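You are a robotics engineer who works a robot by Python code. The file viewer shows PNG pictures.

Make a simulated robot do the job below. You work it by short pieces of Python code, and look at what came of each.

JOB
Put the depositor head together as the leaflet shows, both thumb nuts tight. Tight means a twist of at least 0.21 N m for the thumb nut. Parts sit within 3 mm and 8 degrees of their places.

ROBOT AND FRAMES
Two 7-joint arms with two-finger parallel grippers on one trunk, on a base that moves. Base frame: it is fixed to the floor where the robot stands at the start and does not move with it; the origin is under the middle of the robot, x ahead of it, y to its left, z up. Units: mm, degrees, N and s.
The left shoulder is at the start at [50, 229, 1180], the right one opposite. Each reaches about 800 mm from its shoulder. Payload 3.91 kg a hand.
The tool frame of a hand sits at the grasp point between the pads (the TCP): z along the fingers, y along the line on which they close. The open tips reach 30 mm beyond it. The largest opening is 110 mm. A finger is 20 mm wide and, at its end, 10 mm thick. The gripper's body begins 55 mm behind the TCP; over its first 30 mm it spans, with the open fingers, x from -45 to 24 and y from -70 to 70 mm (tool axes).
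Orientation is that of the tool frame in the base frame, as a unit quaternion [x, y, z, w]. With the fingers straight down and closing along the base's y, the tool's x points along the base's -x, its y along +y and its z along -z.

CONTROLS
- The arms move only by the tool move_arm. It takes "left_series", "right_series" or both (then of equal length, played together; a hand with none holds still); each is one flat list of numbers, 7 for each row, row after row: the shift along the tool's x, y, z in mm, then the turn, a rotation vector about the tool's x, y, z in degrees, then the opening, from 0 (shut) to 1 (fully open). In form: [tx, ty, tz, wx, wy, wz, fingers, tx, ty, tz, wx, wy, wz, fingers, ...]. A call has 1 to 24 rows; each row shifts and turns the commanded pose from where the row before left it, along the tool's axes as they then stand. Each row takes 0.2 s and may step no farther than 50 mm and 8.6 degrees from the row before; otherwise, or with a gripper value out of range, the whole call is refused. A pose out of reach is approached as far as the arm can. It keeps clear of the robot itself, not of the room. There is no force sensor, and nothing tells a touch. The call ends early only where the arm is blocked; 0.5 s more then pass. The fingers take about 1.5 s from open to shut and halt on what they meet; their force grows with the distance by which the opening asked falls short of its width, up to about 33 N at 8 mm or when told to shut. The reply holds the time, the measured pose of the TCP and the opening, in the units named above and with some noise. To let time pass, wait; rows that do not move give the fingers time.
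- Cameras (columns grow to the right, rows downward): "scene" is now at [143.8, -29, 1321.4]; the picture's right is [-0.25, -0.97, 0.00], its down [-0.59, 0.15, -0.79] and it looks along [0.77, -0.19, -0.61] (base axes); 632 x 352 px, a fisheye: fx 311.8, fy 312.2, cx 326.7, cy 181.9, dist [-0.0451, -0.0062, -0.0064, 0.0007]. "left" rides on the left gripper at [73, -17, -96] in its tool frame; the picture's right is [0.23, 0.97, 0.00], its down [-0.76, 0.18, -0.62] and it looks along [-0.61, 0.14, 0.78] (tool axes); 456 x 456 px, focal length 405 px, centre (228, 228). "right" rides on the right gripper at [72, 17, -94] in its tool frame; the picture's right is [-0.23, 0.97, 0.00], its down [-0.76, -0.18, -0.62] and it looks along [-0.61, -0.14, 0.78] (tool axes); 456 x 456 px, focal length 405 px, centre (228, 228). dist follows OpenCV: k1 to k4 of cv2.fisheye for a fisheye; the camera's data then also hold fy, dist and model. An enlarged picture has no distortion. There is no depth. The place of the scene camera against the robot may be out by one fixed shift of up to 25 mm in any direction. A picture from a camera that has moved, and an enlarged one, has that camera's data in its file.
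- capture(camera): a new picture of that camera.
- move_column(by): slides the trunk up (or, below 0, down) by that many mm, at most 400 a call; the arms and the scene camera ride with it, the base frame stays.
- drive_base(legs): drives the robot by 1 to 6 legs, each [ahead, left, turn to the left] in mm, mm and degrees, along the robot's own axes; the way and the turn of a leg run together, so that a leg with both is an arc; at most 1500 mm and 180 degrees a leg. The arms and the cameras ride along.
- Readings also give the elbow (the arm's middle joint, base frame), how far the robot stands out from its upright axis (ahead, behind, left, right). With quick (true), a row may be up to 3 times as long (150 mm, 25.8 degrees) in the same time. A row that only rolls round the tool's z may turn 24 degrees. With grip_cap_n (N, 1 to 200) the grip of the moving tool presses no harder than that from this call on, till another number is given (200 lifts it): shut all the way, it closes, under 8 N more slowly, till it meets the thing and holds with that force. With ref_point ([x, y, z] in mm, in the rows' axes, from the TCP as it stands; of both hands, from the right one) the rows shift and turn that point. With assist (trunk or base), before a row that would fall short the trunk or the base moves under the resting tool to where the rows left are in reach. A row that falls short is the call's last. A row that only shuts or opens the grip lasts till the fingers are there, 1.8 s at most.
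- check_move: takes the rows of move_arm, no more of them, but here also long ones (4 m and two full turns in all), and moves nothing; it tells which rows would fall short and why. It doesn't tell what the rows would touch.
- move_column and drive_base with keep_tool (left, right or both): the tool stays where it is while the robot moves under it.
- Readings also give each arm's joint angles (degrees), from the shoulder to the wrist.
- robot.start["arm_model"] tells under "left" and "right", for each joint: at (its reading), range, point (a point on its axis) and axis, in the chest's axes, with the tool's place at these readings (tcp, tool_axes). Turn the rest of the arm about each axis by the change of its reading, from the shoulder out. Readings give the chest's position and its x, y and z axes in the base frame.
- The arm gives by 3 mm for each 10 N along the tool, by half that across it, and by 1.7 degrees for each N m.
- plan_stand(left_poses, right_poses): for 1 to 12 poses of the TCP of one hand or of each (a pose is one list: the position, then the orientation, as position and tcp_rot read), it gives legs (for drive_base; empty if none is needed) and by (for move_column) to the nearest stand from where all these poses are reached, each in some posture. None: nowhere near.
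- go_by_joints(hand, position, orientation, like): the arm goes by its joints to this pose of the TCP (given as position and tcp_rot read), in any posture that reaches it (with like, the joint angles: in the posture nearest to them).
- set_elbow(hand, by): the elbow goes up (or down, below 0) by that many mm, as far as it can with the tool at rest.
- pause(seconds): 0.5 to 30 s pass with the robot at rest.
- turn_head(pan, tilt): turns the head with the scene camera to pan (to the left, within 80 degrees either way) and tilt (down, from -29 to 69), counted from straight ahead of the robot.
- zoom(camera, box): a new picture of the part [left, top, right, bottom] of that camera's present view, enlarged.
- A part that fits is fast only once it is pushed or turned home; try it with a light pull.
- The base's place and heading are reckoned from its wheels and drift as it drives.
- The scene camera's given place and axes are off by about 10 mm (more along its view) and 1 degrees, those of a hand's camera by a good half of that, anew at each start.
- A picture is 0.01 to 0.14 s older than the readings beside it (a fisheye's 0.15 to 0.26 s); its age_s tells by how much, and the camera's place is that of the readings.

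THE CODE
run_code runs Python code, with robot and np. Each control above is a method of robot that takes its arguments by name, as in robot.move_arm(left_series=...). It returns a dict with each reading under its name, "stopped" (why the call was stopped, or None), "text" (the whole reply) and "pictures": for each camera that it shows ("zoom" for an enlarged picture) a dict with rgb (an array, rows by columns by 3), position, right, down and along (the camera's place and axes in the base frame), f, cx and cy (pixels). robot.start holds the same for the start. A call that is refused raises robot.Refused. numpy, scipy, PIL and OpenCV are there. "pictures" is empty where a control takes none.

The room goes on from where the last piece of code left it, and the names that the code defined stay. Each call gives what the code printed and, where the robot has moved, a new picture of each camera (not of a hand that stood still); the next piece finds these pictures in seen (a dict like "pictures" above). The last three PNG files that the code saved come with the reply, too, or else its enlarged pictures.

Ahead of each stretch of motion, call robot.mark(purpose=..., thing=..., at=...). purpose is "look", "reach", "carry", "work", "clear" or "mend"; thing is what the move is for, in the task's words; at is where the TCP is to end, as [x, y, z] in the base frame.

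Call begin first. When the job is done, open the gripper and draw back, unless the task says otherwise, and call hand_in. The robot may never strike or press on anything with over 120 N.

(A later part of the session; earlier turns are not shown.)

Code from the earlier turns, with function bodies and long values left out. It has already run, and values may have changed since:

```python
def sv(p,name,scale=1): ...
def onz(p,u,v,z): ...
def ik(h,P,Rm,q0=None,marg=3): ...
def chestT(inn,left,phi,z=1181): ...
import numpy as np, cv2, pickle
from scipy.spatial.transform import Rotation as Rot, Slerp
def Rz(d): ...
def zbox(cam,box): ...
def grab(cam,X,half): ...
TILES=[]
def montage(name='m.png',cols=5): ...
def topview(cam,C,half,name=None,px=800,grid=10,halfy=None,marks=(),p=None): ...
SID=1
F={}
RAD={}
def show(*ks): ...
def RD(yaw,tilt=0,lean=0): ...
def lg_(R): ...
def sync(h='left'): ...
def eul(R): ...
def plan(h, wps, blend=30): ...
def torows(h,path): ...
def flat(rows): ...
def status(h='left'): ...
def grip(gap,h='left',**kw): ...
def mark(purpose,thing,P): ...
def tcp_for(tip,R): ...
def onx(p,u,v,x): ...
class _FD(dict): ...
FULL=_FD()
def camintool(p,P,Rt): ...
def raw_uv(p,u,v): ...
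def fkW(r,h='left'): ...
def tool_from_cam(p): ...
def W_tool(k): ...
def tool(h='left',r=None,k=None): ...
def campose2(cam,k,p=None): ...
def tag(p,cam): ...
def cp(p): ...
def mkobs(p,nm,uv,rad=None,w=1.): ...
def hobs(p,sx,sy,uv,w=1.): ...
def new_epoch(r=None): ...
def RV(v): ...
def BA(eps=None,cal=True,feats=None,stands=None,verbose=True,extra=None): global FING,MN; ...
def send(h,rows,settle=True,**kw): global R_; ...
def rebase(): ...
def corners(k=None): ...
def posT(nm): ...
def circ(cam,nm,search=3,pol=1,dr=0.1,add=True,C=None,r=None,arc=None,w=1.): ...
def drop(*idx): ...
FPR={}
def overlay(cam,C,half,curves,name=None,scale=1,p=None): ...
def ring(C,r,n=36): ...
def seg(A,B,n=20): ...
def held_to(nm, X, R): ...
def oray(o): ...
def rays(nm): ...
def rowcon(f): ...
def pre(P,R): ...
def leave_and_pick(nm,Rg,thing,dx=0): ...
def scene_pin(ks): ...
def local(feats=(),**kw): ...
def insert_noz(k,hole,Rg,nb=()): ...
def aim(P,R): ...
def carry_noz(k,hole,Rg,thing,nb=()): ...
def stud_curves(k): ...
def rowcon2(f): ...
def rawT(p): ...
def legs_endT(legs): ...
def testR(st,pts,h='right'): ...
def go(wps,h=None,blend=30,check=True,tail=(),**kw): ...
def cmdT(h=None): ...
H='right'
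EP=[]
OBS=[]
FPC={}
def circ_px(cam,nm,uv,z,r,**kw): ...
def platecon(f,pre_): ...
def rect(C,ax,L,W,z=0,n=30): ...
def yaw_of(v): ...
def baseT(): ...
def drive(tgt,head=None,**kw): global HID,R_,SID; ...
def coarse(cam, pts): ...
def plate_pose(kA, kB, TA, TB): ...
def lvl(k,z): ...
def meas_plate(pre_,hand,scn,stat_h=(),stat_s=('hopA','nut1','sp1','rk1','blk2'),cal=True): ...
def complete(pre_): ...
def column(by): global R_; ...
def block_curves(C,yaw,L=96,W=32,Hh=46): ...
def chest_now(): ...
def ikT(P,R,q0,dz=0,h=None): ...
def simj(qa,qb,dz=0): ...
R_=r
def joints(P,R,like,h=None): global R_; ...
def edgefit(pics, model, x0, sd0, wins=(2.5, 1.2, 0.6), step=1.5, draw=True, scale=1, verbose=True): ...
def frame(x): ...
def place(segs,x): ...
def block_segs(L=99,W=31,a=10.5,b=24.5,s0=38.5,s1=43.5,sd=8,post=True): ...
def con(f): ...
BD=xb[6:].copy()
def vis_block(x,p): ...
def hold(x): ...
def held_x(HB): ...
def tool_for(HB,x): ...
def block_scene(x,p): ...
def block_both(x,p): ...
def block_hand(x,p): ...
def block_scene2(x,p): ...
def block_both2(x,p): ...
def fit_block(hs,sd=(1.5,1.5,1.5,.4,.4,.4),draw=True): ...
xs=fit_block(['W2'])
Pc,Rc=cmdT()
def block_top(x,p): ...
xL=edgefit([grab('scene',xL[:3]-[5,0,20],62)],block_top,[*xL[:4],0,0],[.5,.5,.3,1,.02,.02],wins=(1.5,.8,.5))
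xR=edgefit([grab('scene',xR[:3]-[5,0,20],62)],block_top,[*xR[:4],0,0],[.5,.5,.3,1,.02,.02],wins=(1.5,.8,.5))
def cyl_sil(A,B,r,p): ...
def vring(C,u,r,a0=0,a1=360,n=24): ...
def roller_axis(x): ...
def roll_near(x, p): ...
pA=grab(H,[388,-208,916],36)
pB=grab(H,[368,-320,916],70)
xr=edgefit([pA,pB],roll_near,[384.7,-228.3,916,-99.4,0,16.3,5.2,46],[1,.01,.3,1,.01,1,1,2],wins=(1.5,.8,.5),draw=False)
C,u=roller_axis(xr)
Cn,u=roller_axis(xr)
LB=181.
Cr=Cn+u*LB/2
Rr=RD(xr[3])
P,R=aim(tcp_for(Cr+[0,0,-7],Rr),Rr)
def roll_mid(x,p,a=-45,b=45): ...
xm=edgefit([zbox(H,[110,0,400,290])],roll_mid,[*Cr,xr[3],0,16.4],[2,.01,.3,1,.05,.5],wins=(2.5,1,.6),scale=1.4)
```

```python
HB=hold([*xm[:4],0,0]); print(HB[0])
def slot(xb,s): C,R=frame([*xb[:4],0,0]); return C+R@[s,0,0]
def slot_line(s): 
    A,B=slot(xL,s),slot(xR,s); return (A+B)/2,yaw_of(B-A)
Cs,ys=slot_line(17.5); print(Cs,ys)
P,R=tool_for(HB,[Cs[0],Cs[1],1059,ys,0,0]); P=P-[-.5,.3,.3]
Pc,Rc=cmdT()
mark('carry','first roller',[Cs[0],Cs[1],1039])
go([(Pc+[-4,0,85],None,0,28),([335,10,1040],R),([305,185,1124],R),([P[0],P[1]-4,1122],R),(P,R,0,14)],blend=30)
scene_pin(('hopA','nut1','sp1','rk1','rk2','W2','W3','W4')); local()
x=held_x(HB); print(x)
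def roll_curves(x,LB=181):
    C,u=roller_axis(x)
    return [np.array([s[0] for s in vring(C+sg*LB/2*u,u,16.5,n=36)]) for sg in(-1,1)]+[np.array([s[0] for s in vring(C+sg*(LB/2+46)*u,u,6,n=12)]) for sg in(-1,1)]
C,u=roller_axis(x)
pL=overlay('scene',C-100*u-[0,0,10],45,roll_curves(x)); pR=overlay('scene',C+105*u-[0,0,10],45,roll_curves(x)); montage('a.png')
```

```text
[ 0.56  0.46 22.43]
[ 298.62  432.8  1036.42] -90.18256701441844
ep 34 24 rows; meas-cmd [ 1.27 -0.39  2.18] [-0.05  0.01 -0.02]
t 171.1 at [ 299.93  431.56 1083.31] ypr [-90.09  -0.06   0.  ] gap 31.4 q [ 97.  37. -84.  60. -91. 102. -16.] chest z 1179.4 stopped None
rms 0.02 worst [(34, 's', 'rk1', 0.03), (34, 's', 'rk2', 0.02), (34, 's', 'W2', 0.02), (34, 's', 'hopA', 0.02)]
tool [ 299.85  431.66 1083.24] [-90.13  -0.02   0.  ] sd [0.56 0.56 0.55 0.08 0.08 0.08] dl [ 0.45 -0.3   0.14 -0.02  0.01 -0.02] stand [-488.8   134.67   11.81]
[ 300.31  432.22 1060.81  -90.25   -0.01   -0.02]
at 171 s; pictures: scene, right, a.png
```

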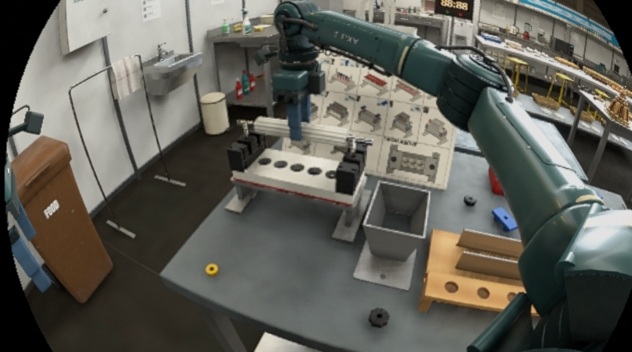

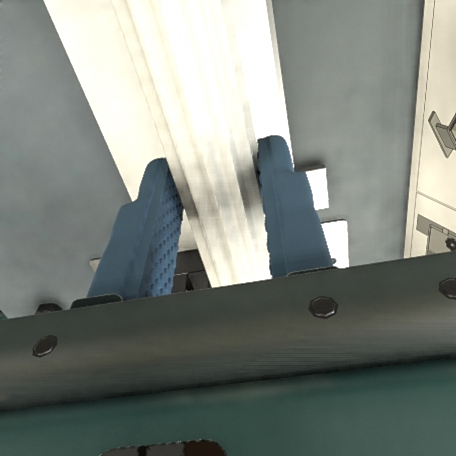

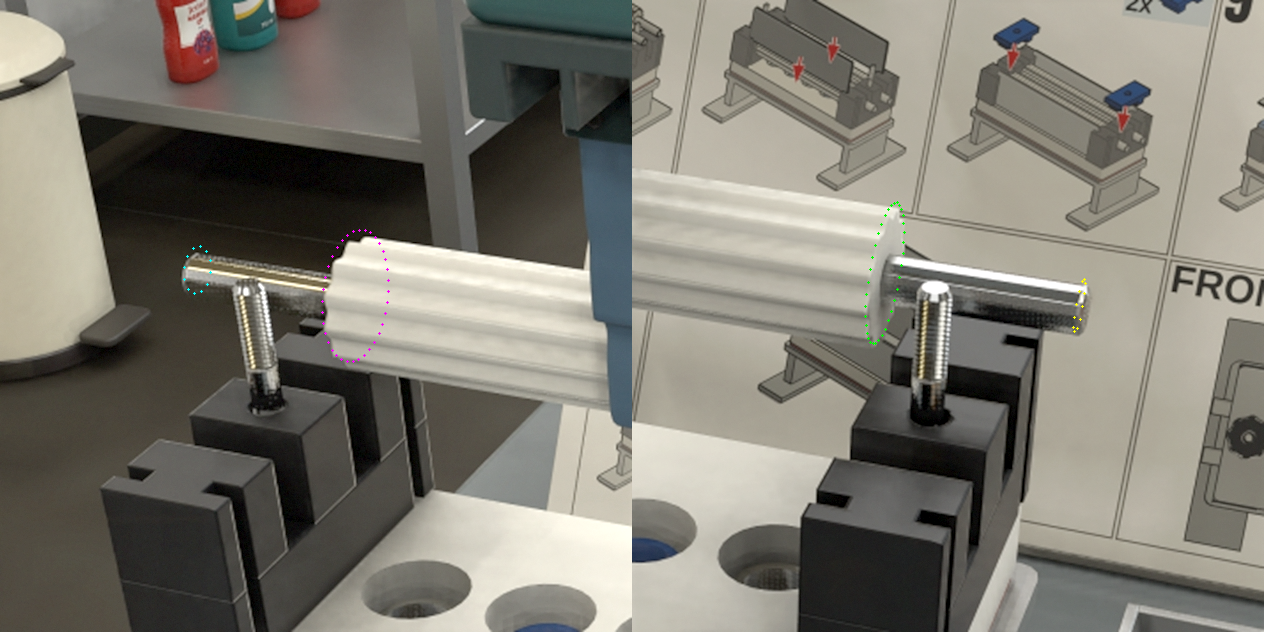

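```python
Cw=(F['WA']+F['WB'])/2; yW=yaw_of(F['WA']-F['WB'])
def white_edges(x,p): return place([((-80,48,0),(40,48,0)),((-75,-48,0),(-20,-48,0))],[Cw[0]+x[0],Cw[1],Cw[2],yW+x[1],0,0])
pz=zbox(H,[30,0,330,300])
xw=edgefit([pz],white_edges,[0,0],[2,.2],wins=(2.5,1,.6))
xm=edgefit([pz],roll_mid,[*x[:4],0,16.3],[2,.01,.3,1,.05,.3],wins=(2.5,1,.6)); montage('m.png')
print('roller in, relative to plate',xm[0]-xw[0])
```

```text
edgefit [-1.04 -0.1 ] sd [0.05 0.09] n [(62, 116)] med 0.05
edgefit [ 300.22  432.22 1060.8   -90.27   -0.     16.26] sd [0.07 0.01 0.3  0.11 0.05 0.07] n [(54, 70)] med 0.05
roller in, relative to plate 301.2620367889103
at 171 s; pictures: m.png
```

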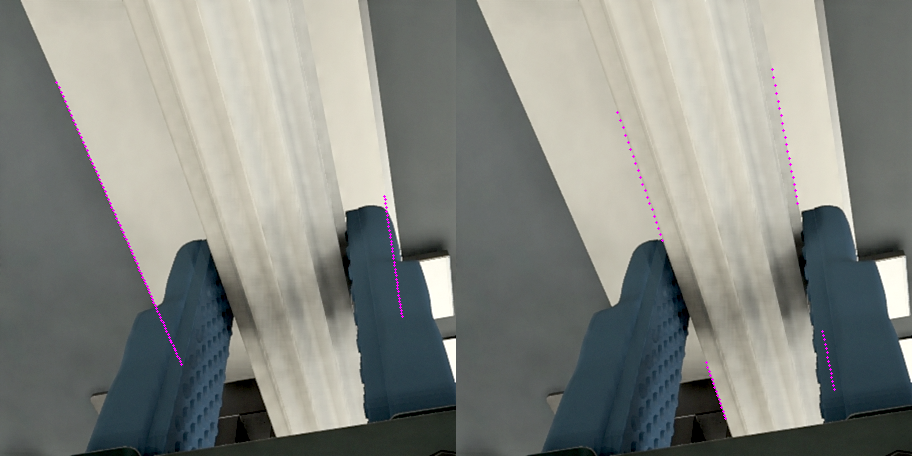

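```python
for k in 'A12345B':
    if 'W'+k in F: F['W'+k]=F['W'+k]+[-.4,0,-.25]; FPC['W'+k]=F['W'+k].copy()
Pc,Rc=cmdT(); cor=np.array([-1.5,1.0,0])
go([(Pc+cor-[0,0,5],None,0,4),(Pc+cor-[0,0,27],None,0,7)],blend=0)
scene_pin(('hopA','nut1','sp1','rk1','rk2')); local(); x=held_x(HB); print(x)
C,u=roller_axis(x)
pL=overlay('scene',C-100*u-[0,0,0],45,roll_curves(x)); pR=overlay('scene',C+105*u-[0,0,0],45,roll_curves(x)); montage('a.png')
```

```text
ep 35 6 rows; meas-cmd [0.65 0.32 1.15] [-0.03 -0.01 -0.02]
t 173.1 at [ 297.81  433.26 1055.28] ypr [-90.09  -0.04  -0.02] gap 31.4 q [ 94.  38. -84.  62. -91.  99. -15.] chest z 1179.4 stopped None
rms 0.02 worst [(35, 's', 'rk1', 0.03), (35, 's', 'rk2', 0.02), (35, 's', 'nut1', 0.01), (35, 's', 'hopA', 0.01)]
tool [ 297.71  433.31 1055.28] [-90.13  -0.02  -0.02] sd [0.56 0.56 0.55 0.08 0.08 0.08] dl [ 0.58  0.15 -0.62 -0.02 -0.02 -0.01] stand [-488.8   134.67   11.81]
[ 298.17  433.86 1032.85  -90.24   -0.01    0.01]
at 173 s; pictures: scene, right, a.png
```

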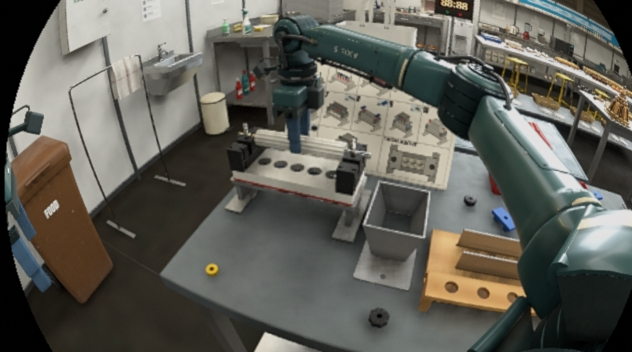

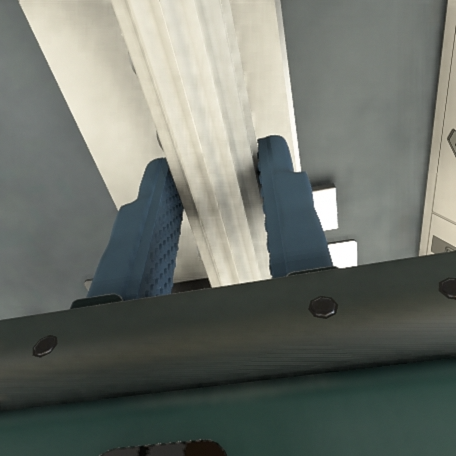

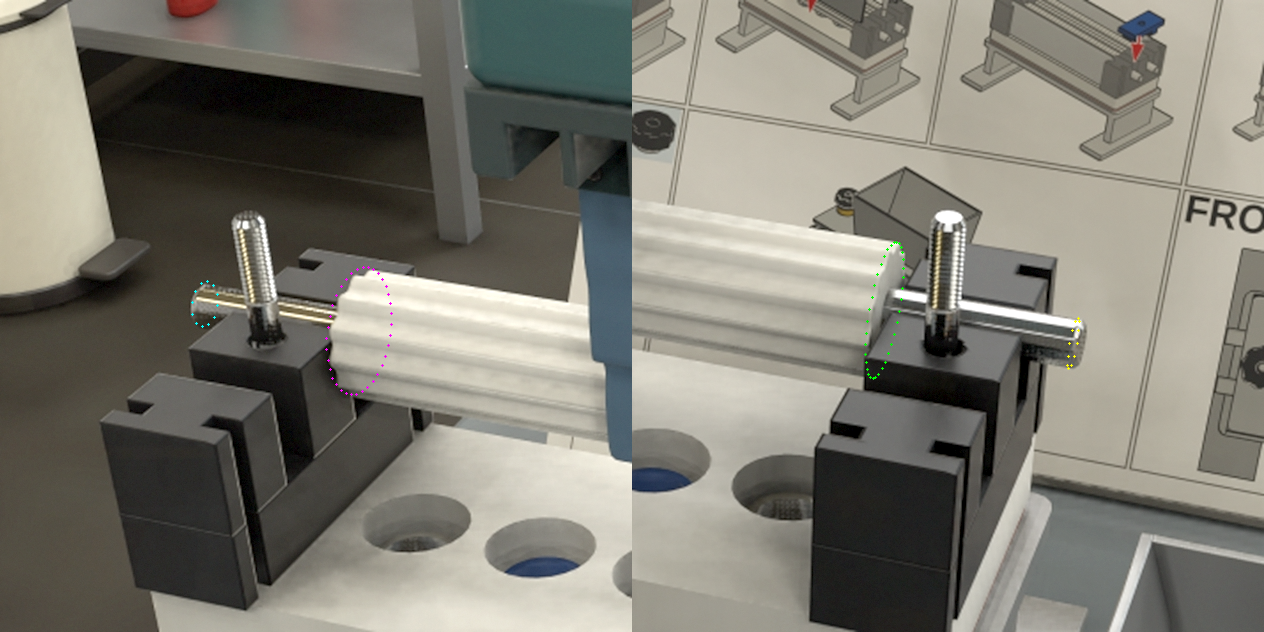

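```python
Pc,Rc=cmdT()
go([(Pc+[.2,-.5,-17],None,0,5)])
x=held_x(HB); print(x)
mark('clear','first roller',Pc+[0,0,70])
send(H,[[0]*6+[46/110]]); 
scene_pin(('hopA','nut1','sp1','rk1','rk2')); local()
xs=[Cs[0],Cs[1],1016.4,ys,0,0]; C,u=roller_axis(xs)
pL=overlay('scene',C-100*u+[0,0,10],45,roll_curves(xs)); pR=overlay('scene',C+105*u+[0,0,10],45,roll_curves(xs)); montage('a.png')
pl_=robot.zoom(camera='left',box=[256,0,456,200])['pictures']['zoom']; sv(pl_,'b.png')
bx,by,bh=R_['robot x, y, heading']
for uv in[(180,30),(200,80),(160,140),(260,130),(456,250),(456,456)]:
    for z in(50,150): 
        X=Rz(-bh)@(onz(pl_,*uv,z)-[bx,by,0]); print(uv,z,X[:2].round(),round(np.hypot(*X[:2])),end=' | ')
    print()
print(R_['stands out'])
```

```text
ep 36 5 rows; meas-cmd [0.02 1.01 2.19] [ 0.03 -0.04 -0.  ]
t 174.9 at [ 297.37  433.46 1039.32] ypr [-90.07   0.02  -0.05] gap 31.4 q [ 92.  38. -84.  63. -92.  97. -14.] chest z 1179.4 stopped None
[ 297.85  434.03 1016.89  -90.18    0.03    0.04]
rms 0.01 worst [(37, 's', 'hopA', 0.02), (37, 's', 'rk1', 0.01), (37, 's', 'rk2', 0.01), (37, 's', 'sp1', 0.01)]
tool [ 297.04  432.24 1037.4 ] [-90.06   0.01  -0.07] sd [0.56 0.56 0.55 0.08 0.08 0.08] dl [-0.48  0.14  0.   -0.08  0.01  0.06] stand [-488.8   134.67   11.81]
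(180, 30) 50 [115. 108.] 157 | (180, 30) 150 [144. 108.] 180 | 
(200, 80) 50 [ 56. 130.] 141 | (200, 80) 150 [ 91. 128.] 157 | 
(160, 140) 50 [ 43. 207.] 211 | (160, 140) 150 [ 79. 199.] 214 | 
(260, 130) 50 [-45. 123.] 131 | (260, 130) 150 [ -2. 122.] 122 | 
(456, 250) 50 [-370.   61.] 375 | (456, 250) 150 [-299.   65.] 306 | 
(456, 456) 50 [-665.  250.] 710 | (456, 456) 150 [-569.  238.] 617 | 
[678.0, 295.0, 489.0, 467.0]
at 177 s; pictures: scene, right, a.png, b.png
```

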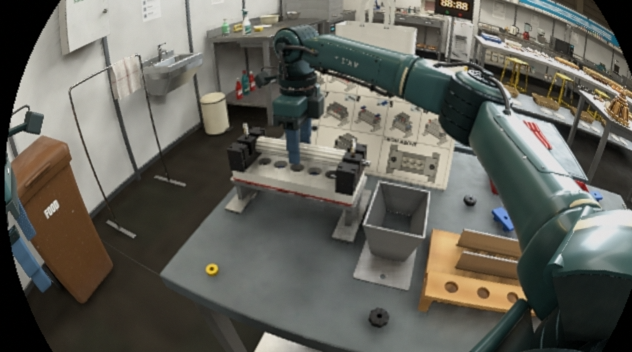

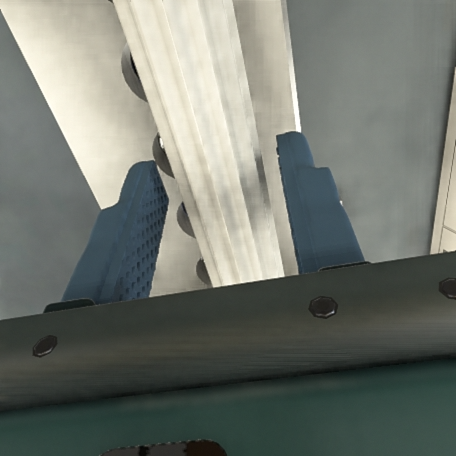

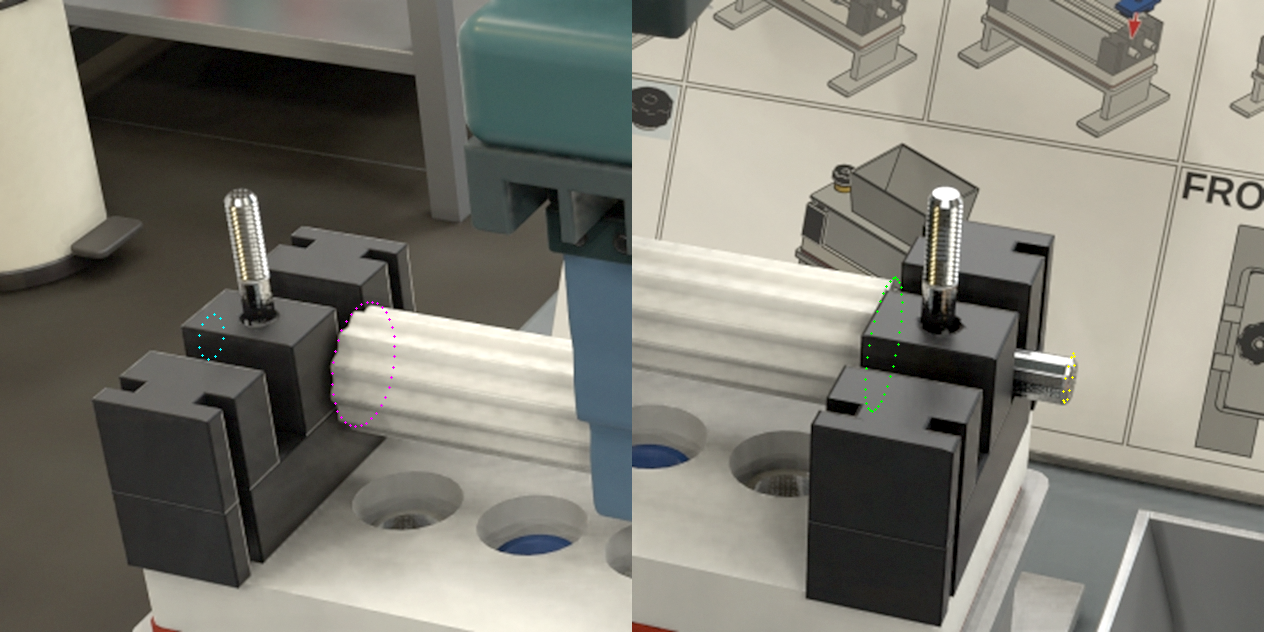

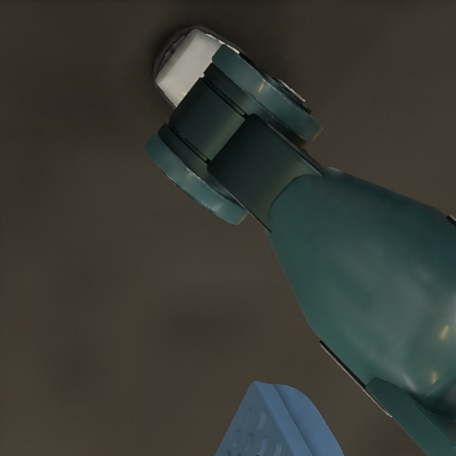

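```python
Pc,Rc=cmdT()
mark('reach','second roller',[400,-549,940])
go([(Pc+[0,0,85],None,50,30),([300,200,1115],RD(-115,6),60),([390,-150,1090],RD(-160,18),64),([428,-306,1085],RD(-180,25),64)],blend=40,settle=False)
SIDB=SID
drive((-303,-75,50.4))
topview(H,[440,-549,916],120,'a.png',px=600,grid=20,halfy=140,p=FULL[H]);
```

```text
ep 38 21 rows; meas-cmd [ 0.4  -0.66  1.26] [-0.06 -0.26  0.08]
t 181.5 at [ 428.4  -306.66 1086.26] ypr [-179.9    25.26   -0.06] gap 63.5 q [  98.  110.  -68.   44. -106.   84.  -18.] chest z 1177.7 stopped None
from [-305.9  168.2   50.8] leg [-186.1 -156.6   -0.4]
stopped None []
base [-300.   -73.6   50.2]
t 184.3 at [ 430.57 -552.93 1085.66] ypr [179.85  25.21  -0.06] gap 63.5 q [  98.  110.  -68.   44. -106.   84.  -18.] chest z 1178.6 stopped None
at 184 s; pictures: scene, right, left, a.png
```

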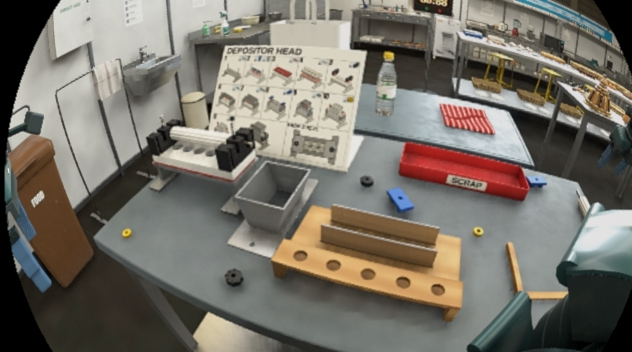

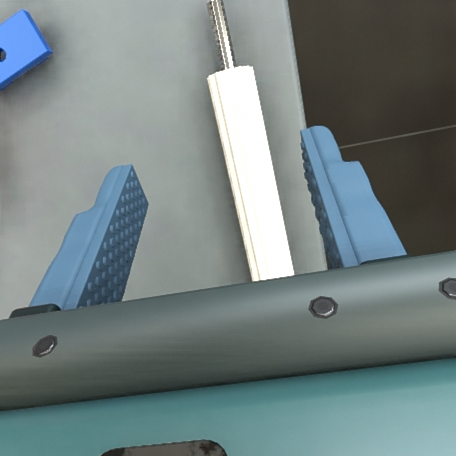

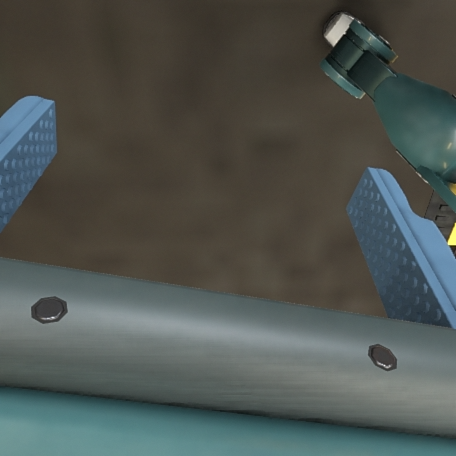

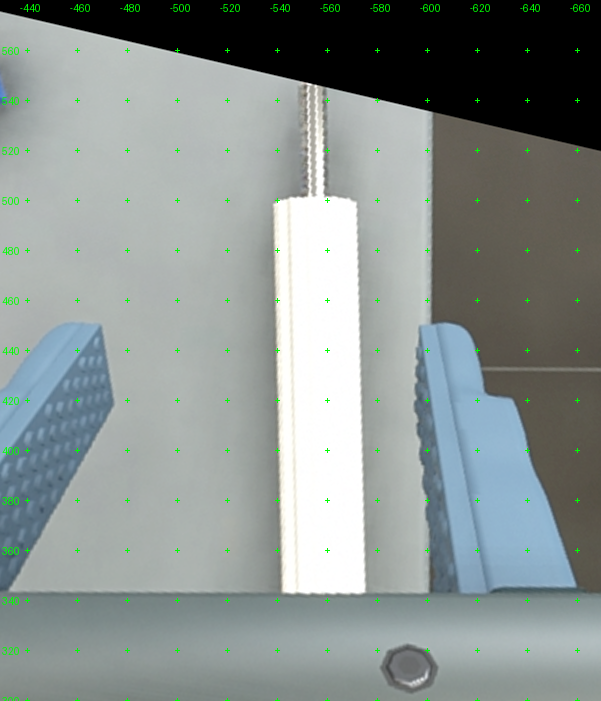

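```python
for k in['nut2','cap1']: FPC[k]=F[k].copy(); FPR[k]=[.4,.4,.5]
def relocate(ks,search=7):
    n=len(OBS)
    for k in ks: circ('scene',k,search=search,dr=.06,pol=1 if RAD[k]<6 else 0)
    TILES.clear()
    BA(eps=[len(EP)-1],cal=False,feats=[],stands=[SID]); drop(*range(n,len(OBS)))
    scene_pin(ks); BA(eps=[len(EP)-1],cal=False,feats=[],stands=[SID])
relocate(['hopA','nut1','sp1','rk1','rk3','rk5','cap1'])
pB=zbox(H,[130,0,400,285]); pA=grab(H,[495,-553,916],30)
C0=onz(cp(FULL[H]),232,71,916.3); print(C0)
def roll_far(x,p):
    C,u=roller_axis(x)
    return cyl_sil(C+3*u,C+145*u,x[5],p)+vring(C,u,15.6,10,170,10)
xr2=edgefit([pA,pB],roll_far,[*C0,-179,0,16.45],[3,3,.05,2,.01,.3],wins=(3,1.5,.8),scale=1.2); montage('a.png')
F['cap2']=onz(cp(FULL['scene']),537,178,920.6); RAD['cap2']=4.75; F['cap2']=circ('scene','cap2',search=6,dr=.1); circ('scene','sp2',search=3,dr=.1); TILES.clear()
overlay('scene',[230,0,945],125,[],'b.png',scale=1.7);
```

```text
scene hopA [143.19 224.85 903.05] d [ 0.41 -3.29] r 4.78
scene nut1 [ 58.97 214.17 916.97] d [ 0.44 -3.02] r 4.25
scene sp1 [ 55.05 502.86 908.62] d [ 0.63 -3.52] r 4.42
scene rk1 [116.73 115.91 946.02] d [ 0.4  -3.09] r 11.45
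scene rk3 [114.17   6.17 945.93] d [ 0.43 -3.  ] r 11.47
scene rk5 [ 111.44 -103.62  946.03] d [ 0.42 -2.77] r 11.46
scene cap1 [344.8  -14.92 920.58] d [ 0.15 -3.26] r 4.68
rms 0.09 worst [(39, 's', 'rk5', 0.15), (39, 's', 'cap1', 0.12), (39, 's', 'nut1', 0.11), (39, 's', 'hopA', 0.07)]
tool [ 430.33 -549.99 1085.66] [179.86  25.27  -0.08] sd [0.56 0.56 0.55 0.08 0.08 0.08] dl [-0.25  0.49  0.06 -0.06 -0.06 -0.03] stand [-489.64  136.88   11.85]
rms 0.09 worst [(39, 's', 'rk5', 0.15), (39, 's', 'nut1', 0.12), (39, 's', 'cap1', 0.11), (39, 's', 'rk3', 0.06)]
tool [ 430.4  -550.07 1085.66] [179.86  25.27  -0.08] sd [0.56 0.56 0.55 0.08 0.08 0.08] dl [-0.25  0.49  0.06 -0.06 -0.06 -0.03] stand [-489.61  136.76   11.86]
[ 499.54 -553.79  916.3 ]
edgefit [ 498.98 -552.04  916.3  -178.7    -0.     16.41] sd [0.06 0.04 0.05 0.03 0.01 0.02] n [(65, 208), (208, 208)] med 0.08
scene cap2 [ 546.73 -386.96  920.6 ] d [-5.86  5.05] r 4.30
scene sp2 [ 304.53 -188.15  908.3 ] d [-1.6   1.09] r 4.49
at 184 s; pictures: a.png, b.png
```

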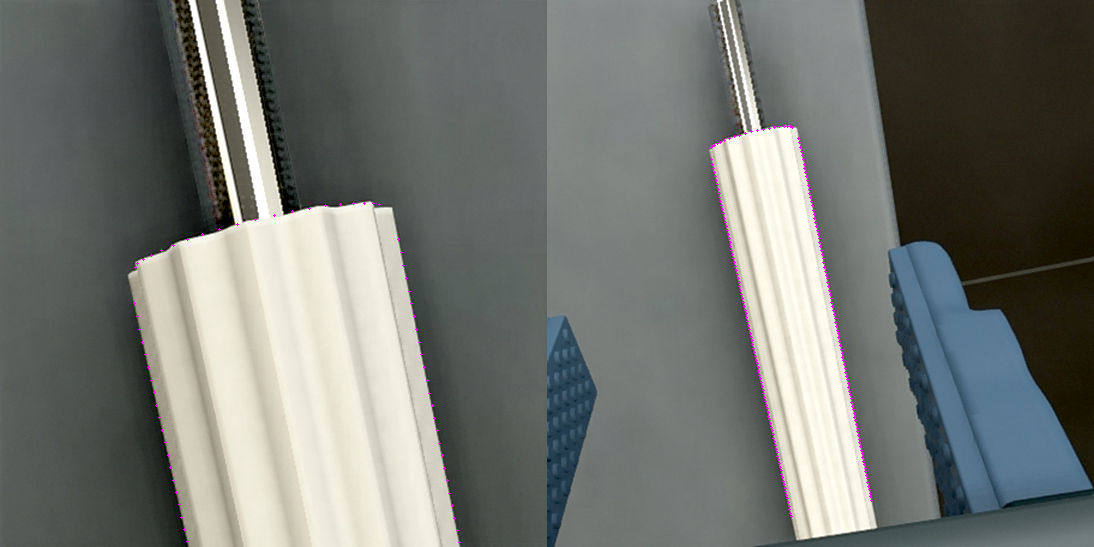

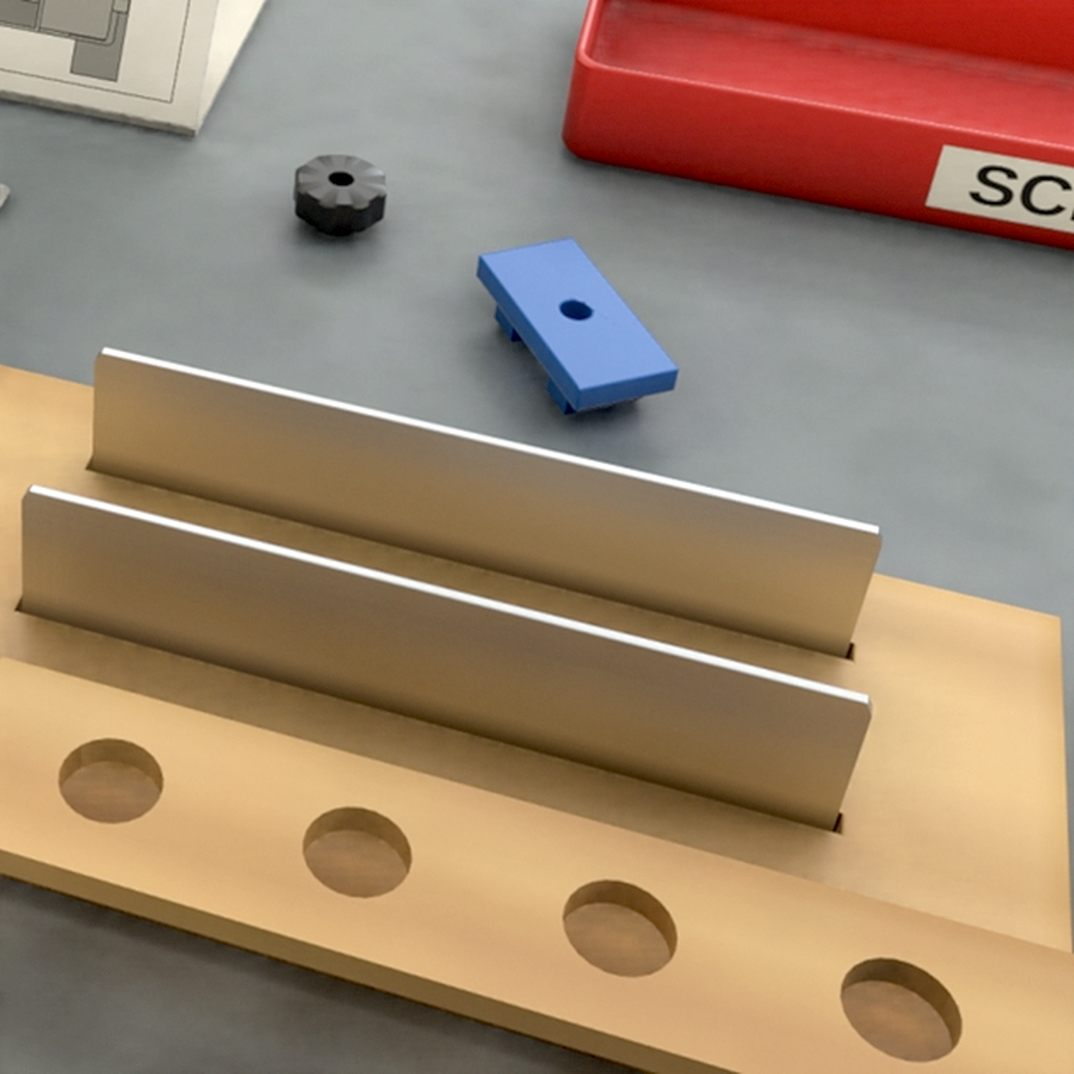

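```python
PL_C=[grab('scene',[222,90,940],55),grab('scene',[218,-80,940],55)]
CAP2_C=grab('scene',F['cap2'],45); CAP1_C=grab('scene',F['cap1'],45)
Cn,u=roller_axis(xr2); Cr=Cn+u*LB/2; Rr=RD(xr2[3],15)
P,R=aim(tcp_for(Cr+[0,0,-6.3]+1.5*u*(-1),Rr),Rr)
go([(P+[0,0,50],R,58,36),(P+[0,0,12],R,56,20),(P,R,56,9)],blend=25,tail=[0])
def roll_mid2(x,p):
    C,u=roller_axis(x); return cyl_sil(C-48*u,C-16*u,x[5],p)+cyl_sil(C+16*u,C+22*u,x[5],p)[:1]
xm=edgefit([zbox(H,[110,0,400,290])],roll_mid2,[*Cr,xr2[3],0,16.4],[.01,2,.3,.5,.05,.3],wins=(2.5,1,.6),scale=1.2); montage('a.png')
HB=hold([*xm[:4],0,0]); print(HB[0], 'tip depth',Cr[2]-(tool()[0]+30*tool()[1][:,2])[2])
```

```text
ep 40 8 rows; meas-cmd [0.3  0.57 1.35] [-0.11 -0.08  0.06]
t 187.2 at [ 402.47 -553.69  940.33] ypr [-178.61   15.07   -0.11] gap 31.7 q [ 111.  113. -104.   42.  -94.   74.  -22.] chest z 1178.6 stopped None
edgefit [ 408.51 -554.03  916.28 -178.8    -0.     16.23] sd [0.01 0.16 0.3  0.26 0.05 0.06] n [(42, 46)] med 0.04
[-0.44  0.45 24.79] tip depth 4.935215314775405
at 187 s; pictures: scene, right, a.png
```

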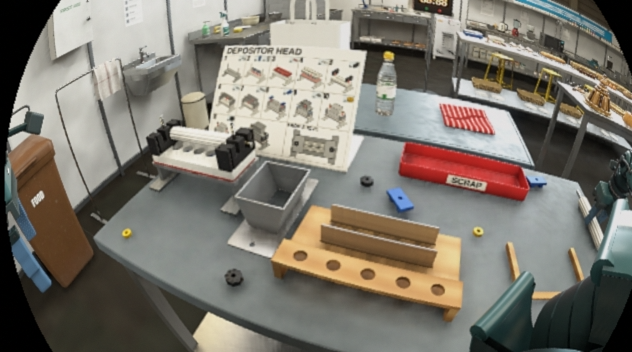

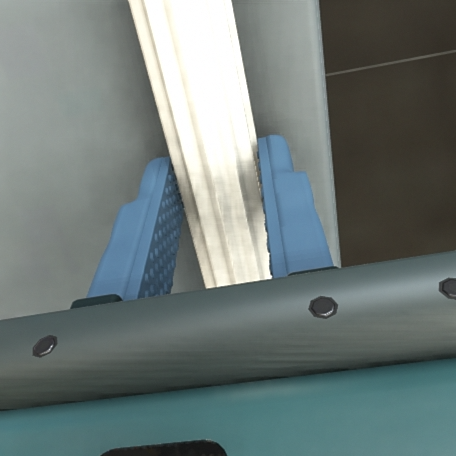

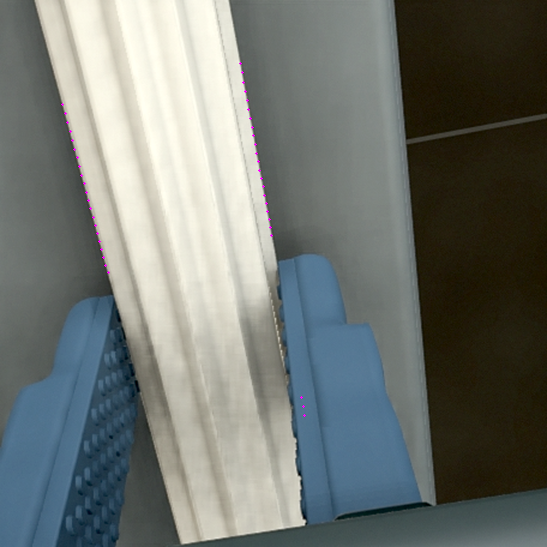

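```python
Cs2,ys2=slot_line(-17.5); print(Cs2,ys2); LAM=46
c,Rc_=chestT(-303,165,50,1180)
for z in(1100,1060,1019):
    P,R=tool_for(HB,[Cs2[0],Cs2[1],z,ys2,0,LAM]); print(P.round(),eul(R).round(),ik(H,Rc_.T@(P-c),Rc_.T@R,q0=[90,50,-85,80,-90,80,-20]))
Pc,Rc=cmdT()
mark('carry','second roller',tool_for(HB,[Cs2[0],Cs2[1],1019,ys2,0,LAM])[0])
P1,R1=tool_for(HB,[330,-330,1030,-150,0,0]); P2,R2=tool_for(HB,[270,-90,1060,-105,0,15])
go([(Pc+[-5,3,70],None,0,22),(P1,R1,0,40),(P2,R2,0,40)],blend=35,settle=False)
assert R_['right_finger_gap']>30
drive((-303,165,50.3))
relocate(['hopA','nut1','sp1','rk1','rk2','cap1'])
sv({'rgb':FULL['scene']['rgb'][:8,:8]},'m.png')
```

```text
[ 263.62  432.99 1036.42] -90.18238648788788
[ 246.  427. 1116.] [-79.  10. -47.] (array([ 101.24,   46.1 ,  -92.18,  108.44, -128.75,   93.69,   12.98]), np.float64(1.5207395824566892e-05))
[ 246.  427. 1076.] [-79.  10. -47.] (array([ 100.91,   46.16,  -99.1 ,  109.53, -131.17,   89.24,   18.08]), np.float64(1.5238862940012088e-05))
[ 246.  427. 1035.] [-79.  10. -47.] (array([ 105.41,   44.06, -112.42,  109.61, -131.77,   81.98,   26.16]), np.float64(2.204837615372268e-05))
ep 41 16 rows; meas-cmd [0.47 2.26 0.97] [-0.23  0.22 -0.15]
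t 191.6 at [ 262.45  -91.83 1084.08] ypr [-101.02   14.23  -15.44] gap 31.7 q [102. 101. -83. 127. -96.  91.  -1.] chest z 1181.1 stopped None
from [-300.6  -71.3   50.3] leg [180.3 152.9   0. ]
stopped None []
base [-298.   170.1   50.5]
t 194.2 at [ 261.89  145.44 1084.11] ypr [-101.25   14.27  -15.52] gap 31.7 q [102. 101. -84. 127. -96.  91.  -1.] chest z 1180.9 stopped None
scene hopA [143.29 230.68 903.05] d [0.51 2.54] r 4.76
scene nut1 [ 59.05 219.76 916.97] d [0.52 2.57] r 4.29
scene sp1 [ 55.01 508.95 908.62] d [0.59 2.58] r 4.49
scene rk1 [116.91 121.62 946.02] d [0.58 2.62] r 11.45
scene rk2 [115.49  66.63 946.06] d [0.48 2.52] r 11.47
scene cap1 [344.96  -9.11 920.58] d [0.32 2.54] r 4.66
rms 0.04 worst [(42, 's', 'rk1', 0.08), (42, 's', 'rk2', 0.04), (42, 's', 'cap1', 0.03), (42, 's', 'hopA', 0.02)]
tool [ 261.22  142.92 1084.11] [-101.26   14.29  -15.51] sd [0.56 0.56 0.55 0.08 0.08 0.08] dl [ 0.36  0.33 -0.59  0.    0.04 -0.01] stand [-490.27  133.99   11.87]
rms 0.01 worst [(42, 's', 'cap1', 0.02), (42, 's', 'hopA', 0.02), (42, 's', 'sp1', 0.01), (42, 's', 'rk2', 0.01)]
tool [ 261.35  142.96 1084.11] [-101.27   14.29  -15.51] sd [0.56 0.56 0.55 0.08 0.08 0.08] dl [ 0.36  0.33 -0.59  0.    0.04 -0.01] stand [-490.15  134.11   11.87]
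at 194 s; pictures: scene, right, left, m.png
```

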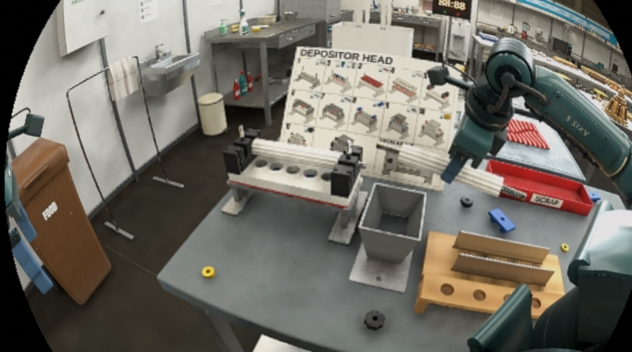

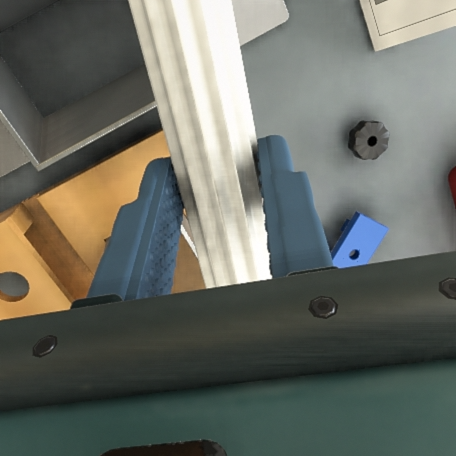

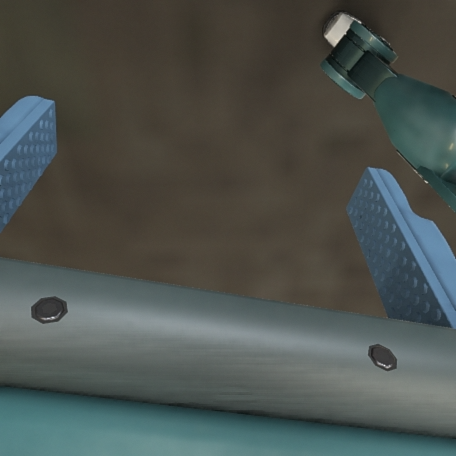

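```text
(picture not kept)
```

```python
circ(H,'nut2',dr=.08,search=3); circ(H,'cap1',dr=.08,search=3); TILES.clear()
BA(eps=[len(EP)-1],cal=False,feats=[],stands=[SID]); rebase()
P1,R1=tool_for(HB,[243,235,1086,-93,0,30]); P2,R2=tool_for(HB,[247,415,1080,ys2,0,LAM]); P,R=tool_for(HB,[Cs2[0],Cs2[1],1059,ys2,0,LAM])
go([(P1,R1,0,36),(P2,R2,0,40),(P,R,0,12)],blend=25)
scene_pin(('hopA','nut1','sp1','rk1','rk2','cap1')); local()
x=held_x(HB); print(x); C,u=roller_axis(x)
pL=overlay('scene',C-100*u-[0,0,10],45,roll_curves(x)); pR=overlay('scene',C+105*u-[0,0,10],45,roll_curves(x)); montage('a.png')
```

```text
right nut2 [394.48  68.8  916.53] d [ 0.33 -0.98] r 4.35
right cap1 [345.03 -12.85 920.58] d [ 0.39 -1.2 ] r 4.78
rms 0.03 worst [(42, 'r', 'cap1', 0.05), (42, 's', 'cap1', 0.04), (42, 'r', 'nut2', 0.04), (42, 's', 'hopA', 0.02)]
tool [ 261.15  143.76 1083.89] [-101.28   14.34  -15.5 ] sd [0.48 0.5  0.4  0.07 0.08 0.08] dl [ 0.33  0.55 -0.81  0.04  0.03 -0.04] stand [-490.27  134.57   11.88]
ep 43 11 rows; meas-cmd [-0.47  1.13  0.1 ] [ 0.04 -0.02 -0.16]
t 197.3 at [ 245.49  428.15 1075.46] ypr [-79.24  10.31 -47.12] gap 31.7 q [  96.   47.  -92.  110. -134.   93.   16.] chest z 1177.2 stopped None
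rms 0.02 worst [(43, 's', 'cap1', 0.02), (43, 's', 'nut1', 0.02), (43, 's', 'rk2', 0.02), (43, 's', 'rk1', 0.01)]
tool [ 245.51  428.32 1075.42] [-79.22  10.35 -47.14] sd [0.56 0.56 0.55 0.08 0.08 0.08] dl [-0.32 -0.66 -0.38 -0.06 -0.01  0.04] stand [-490.27  134.57   11.88]
[ 263.18  434.27 1059.08  -90.32    0.09   46.03]
at 197 s; pictures: scene, right, a.png
```

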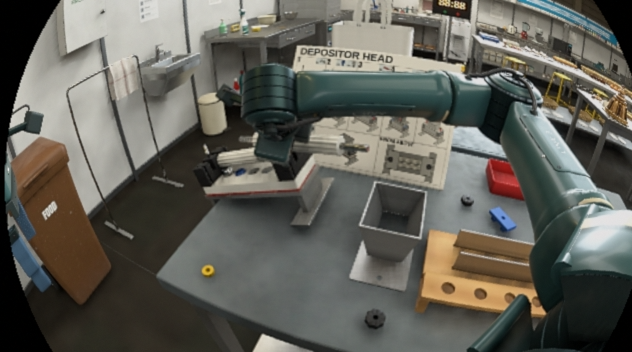

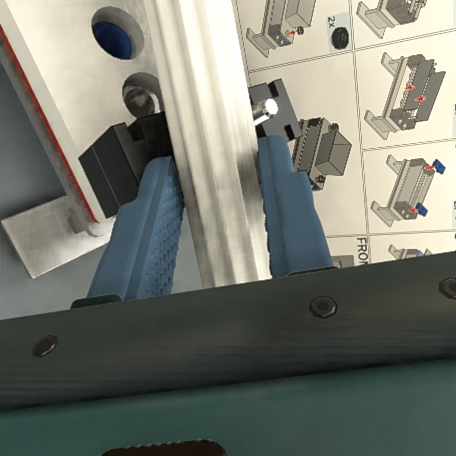

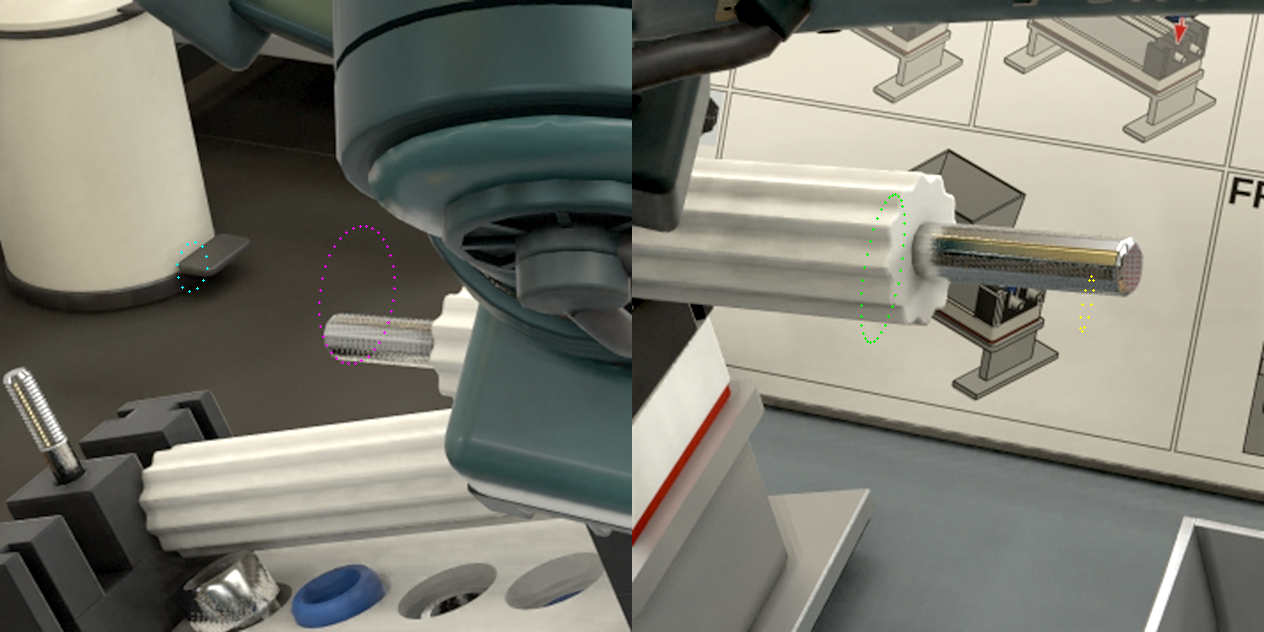

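```python
a=zbox('scene',[175,110,345,240]); sv(a,'a.png',2)
sv(FULL[H],'b.png',2)
pl_=robot.capture(camera='left')['pictures']['left']
```

```text
at 197 s; pictures: a.png, b.png
```

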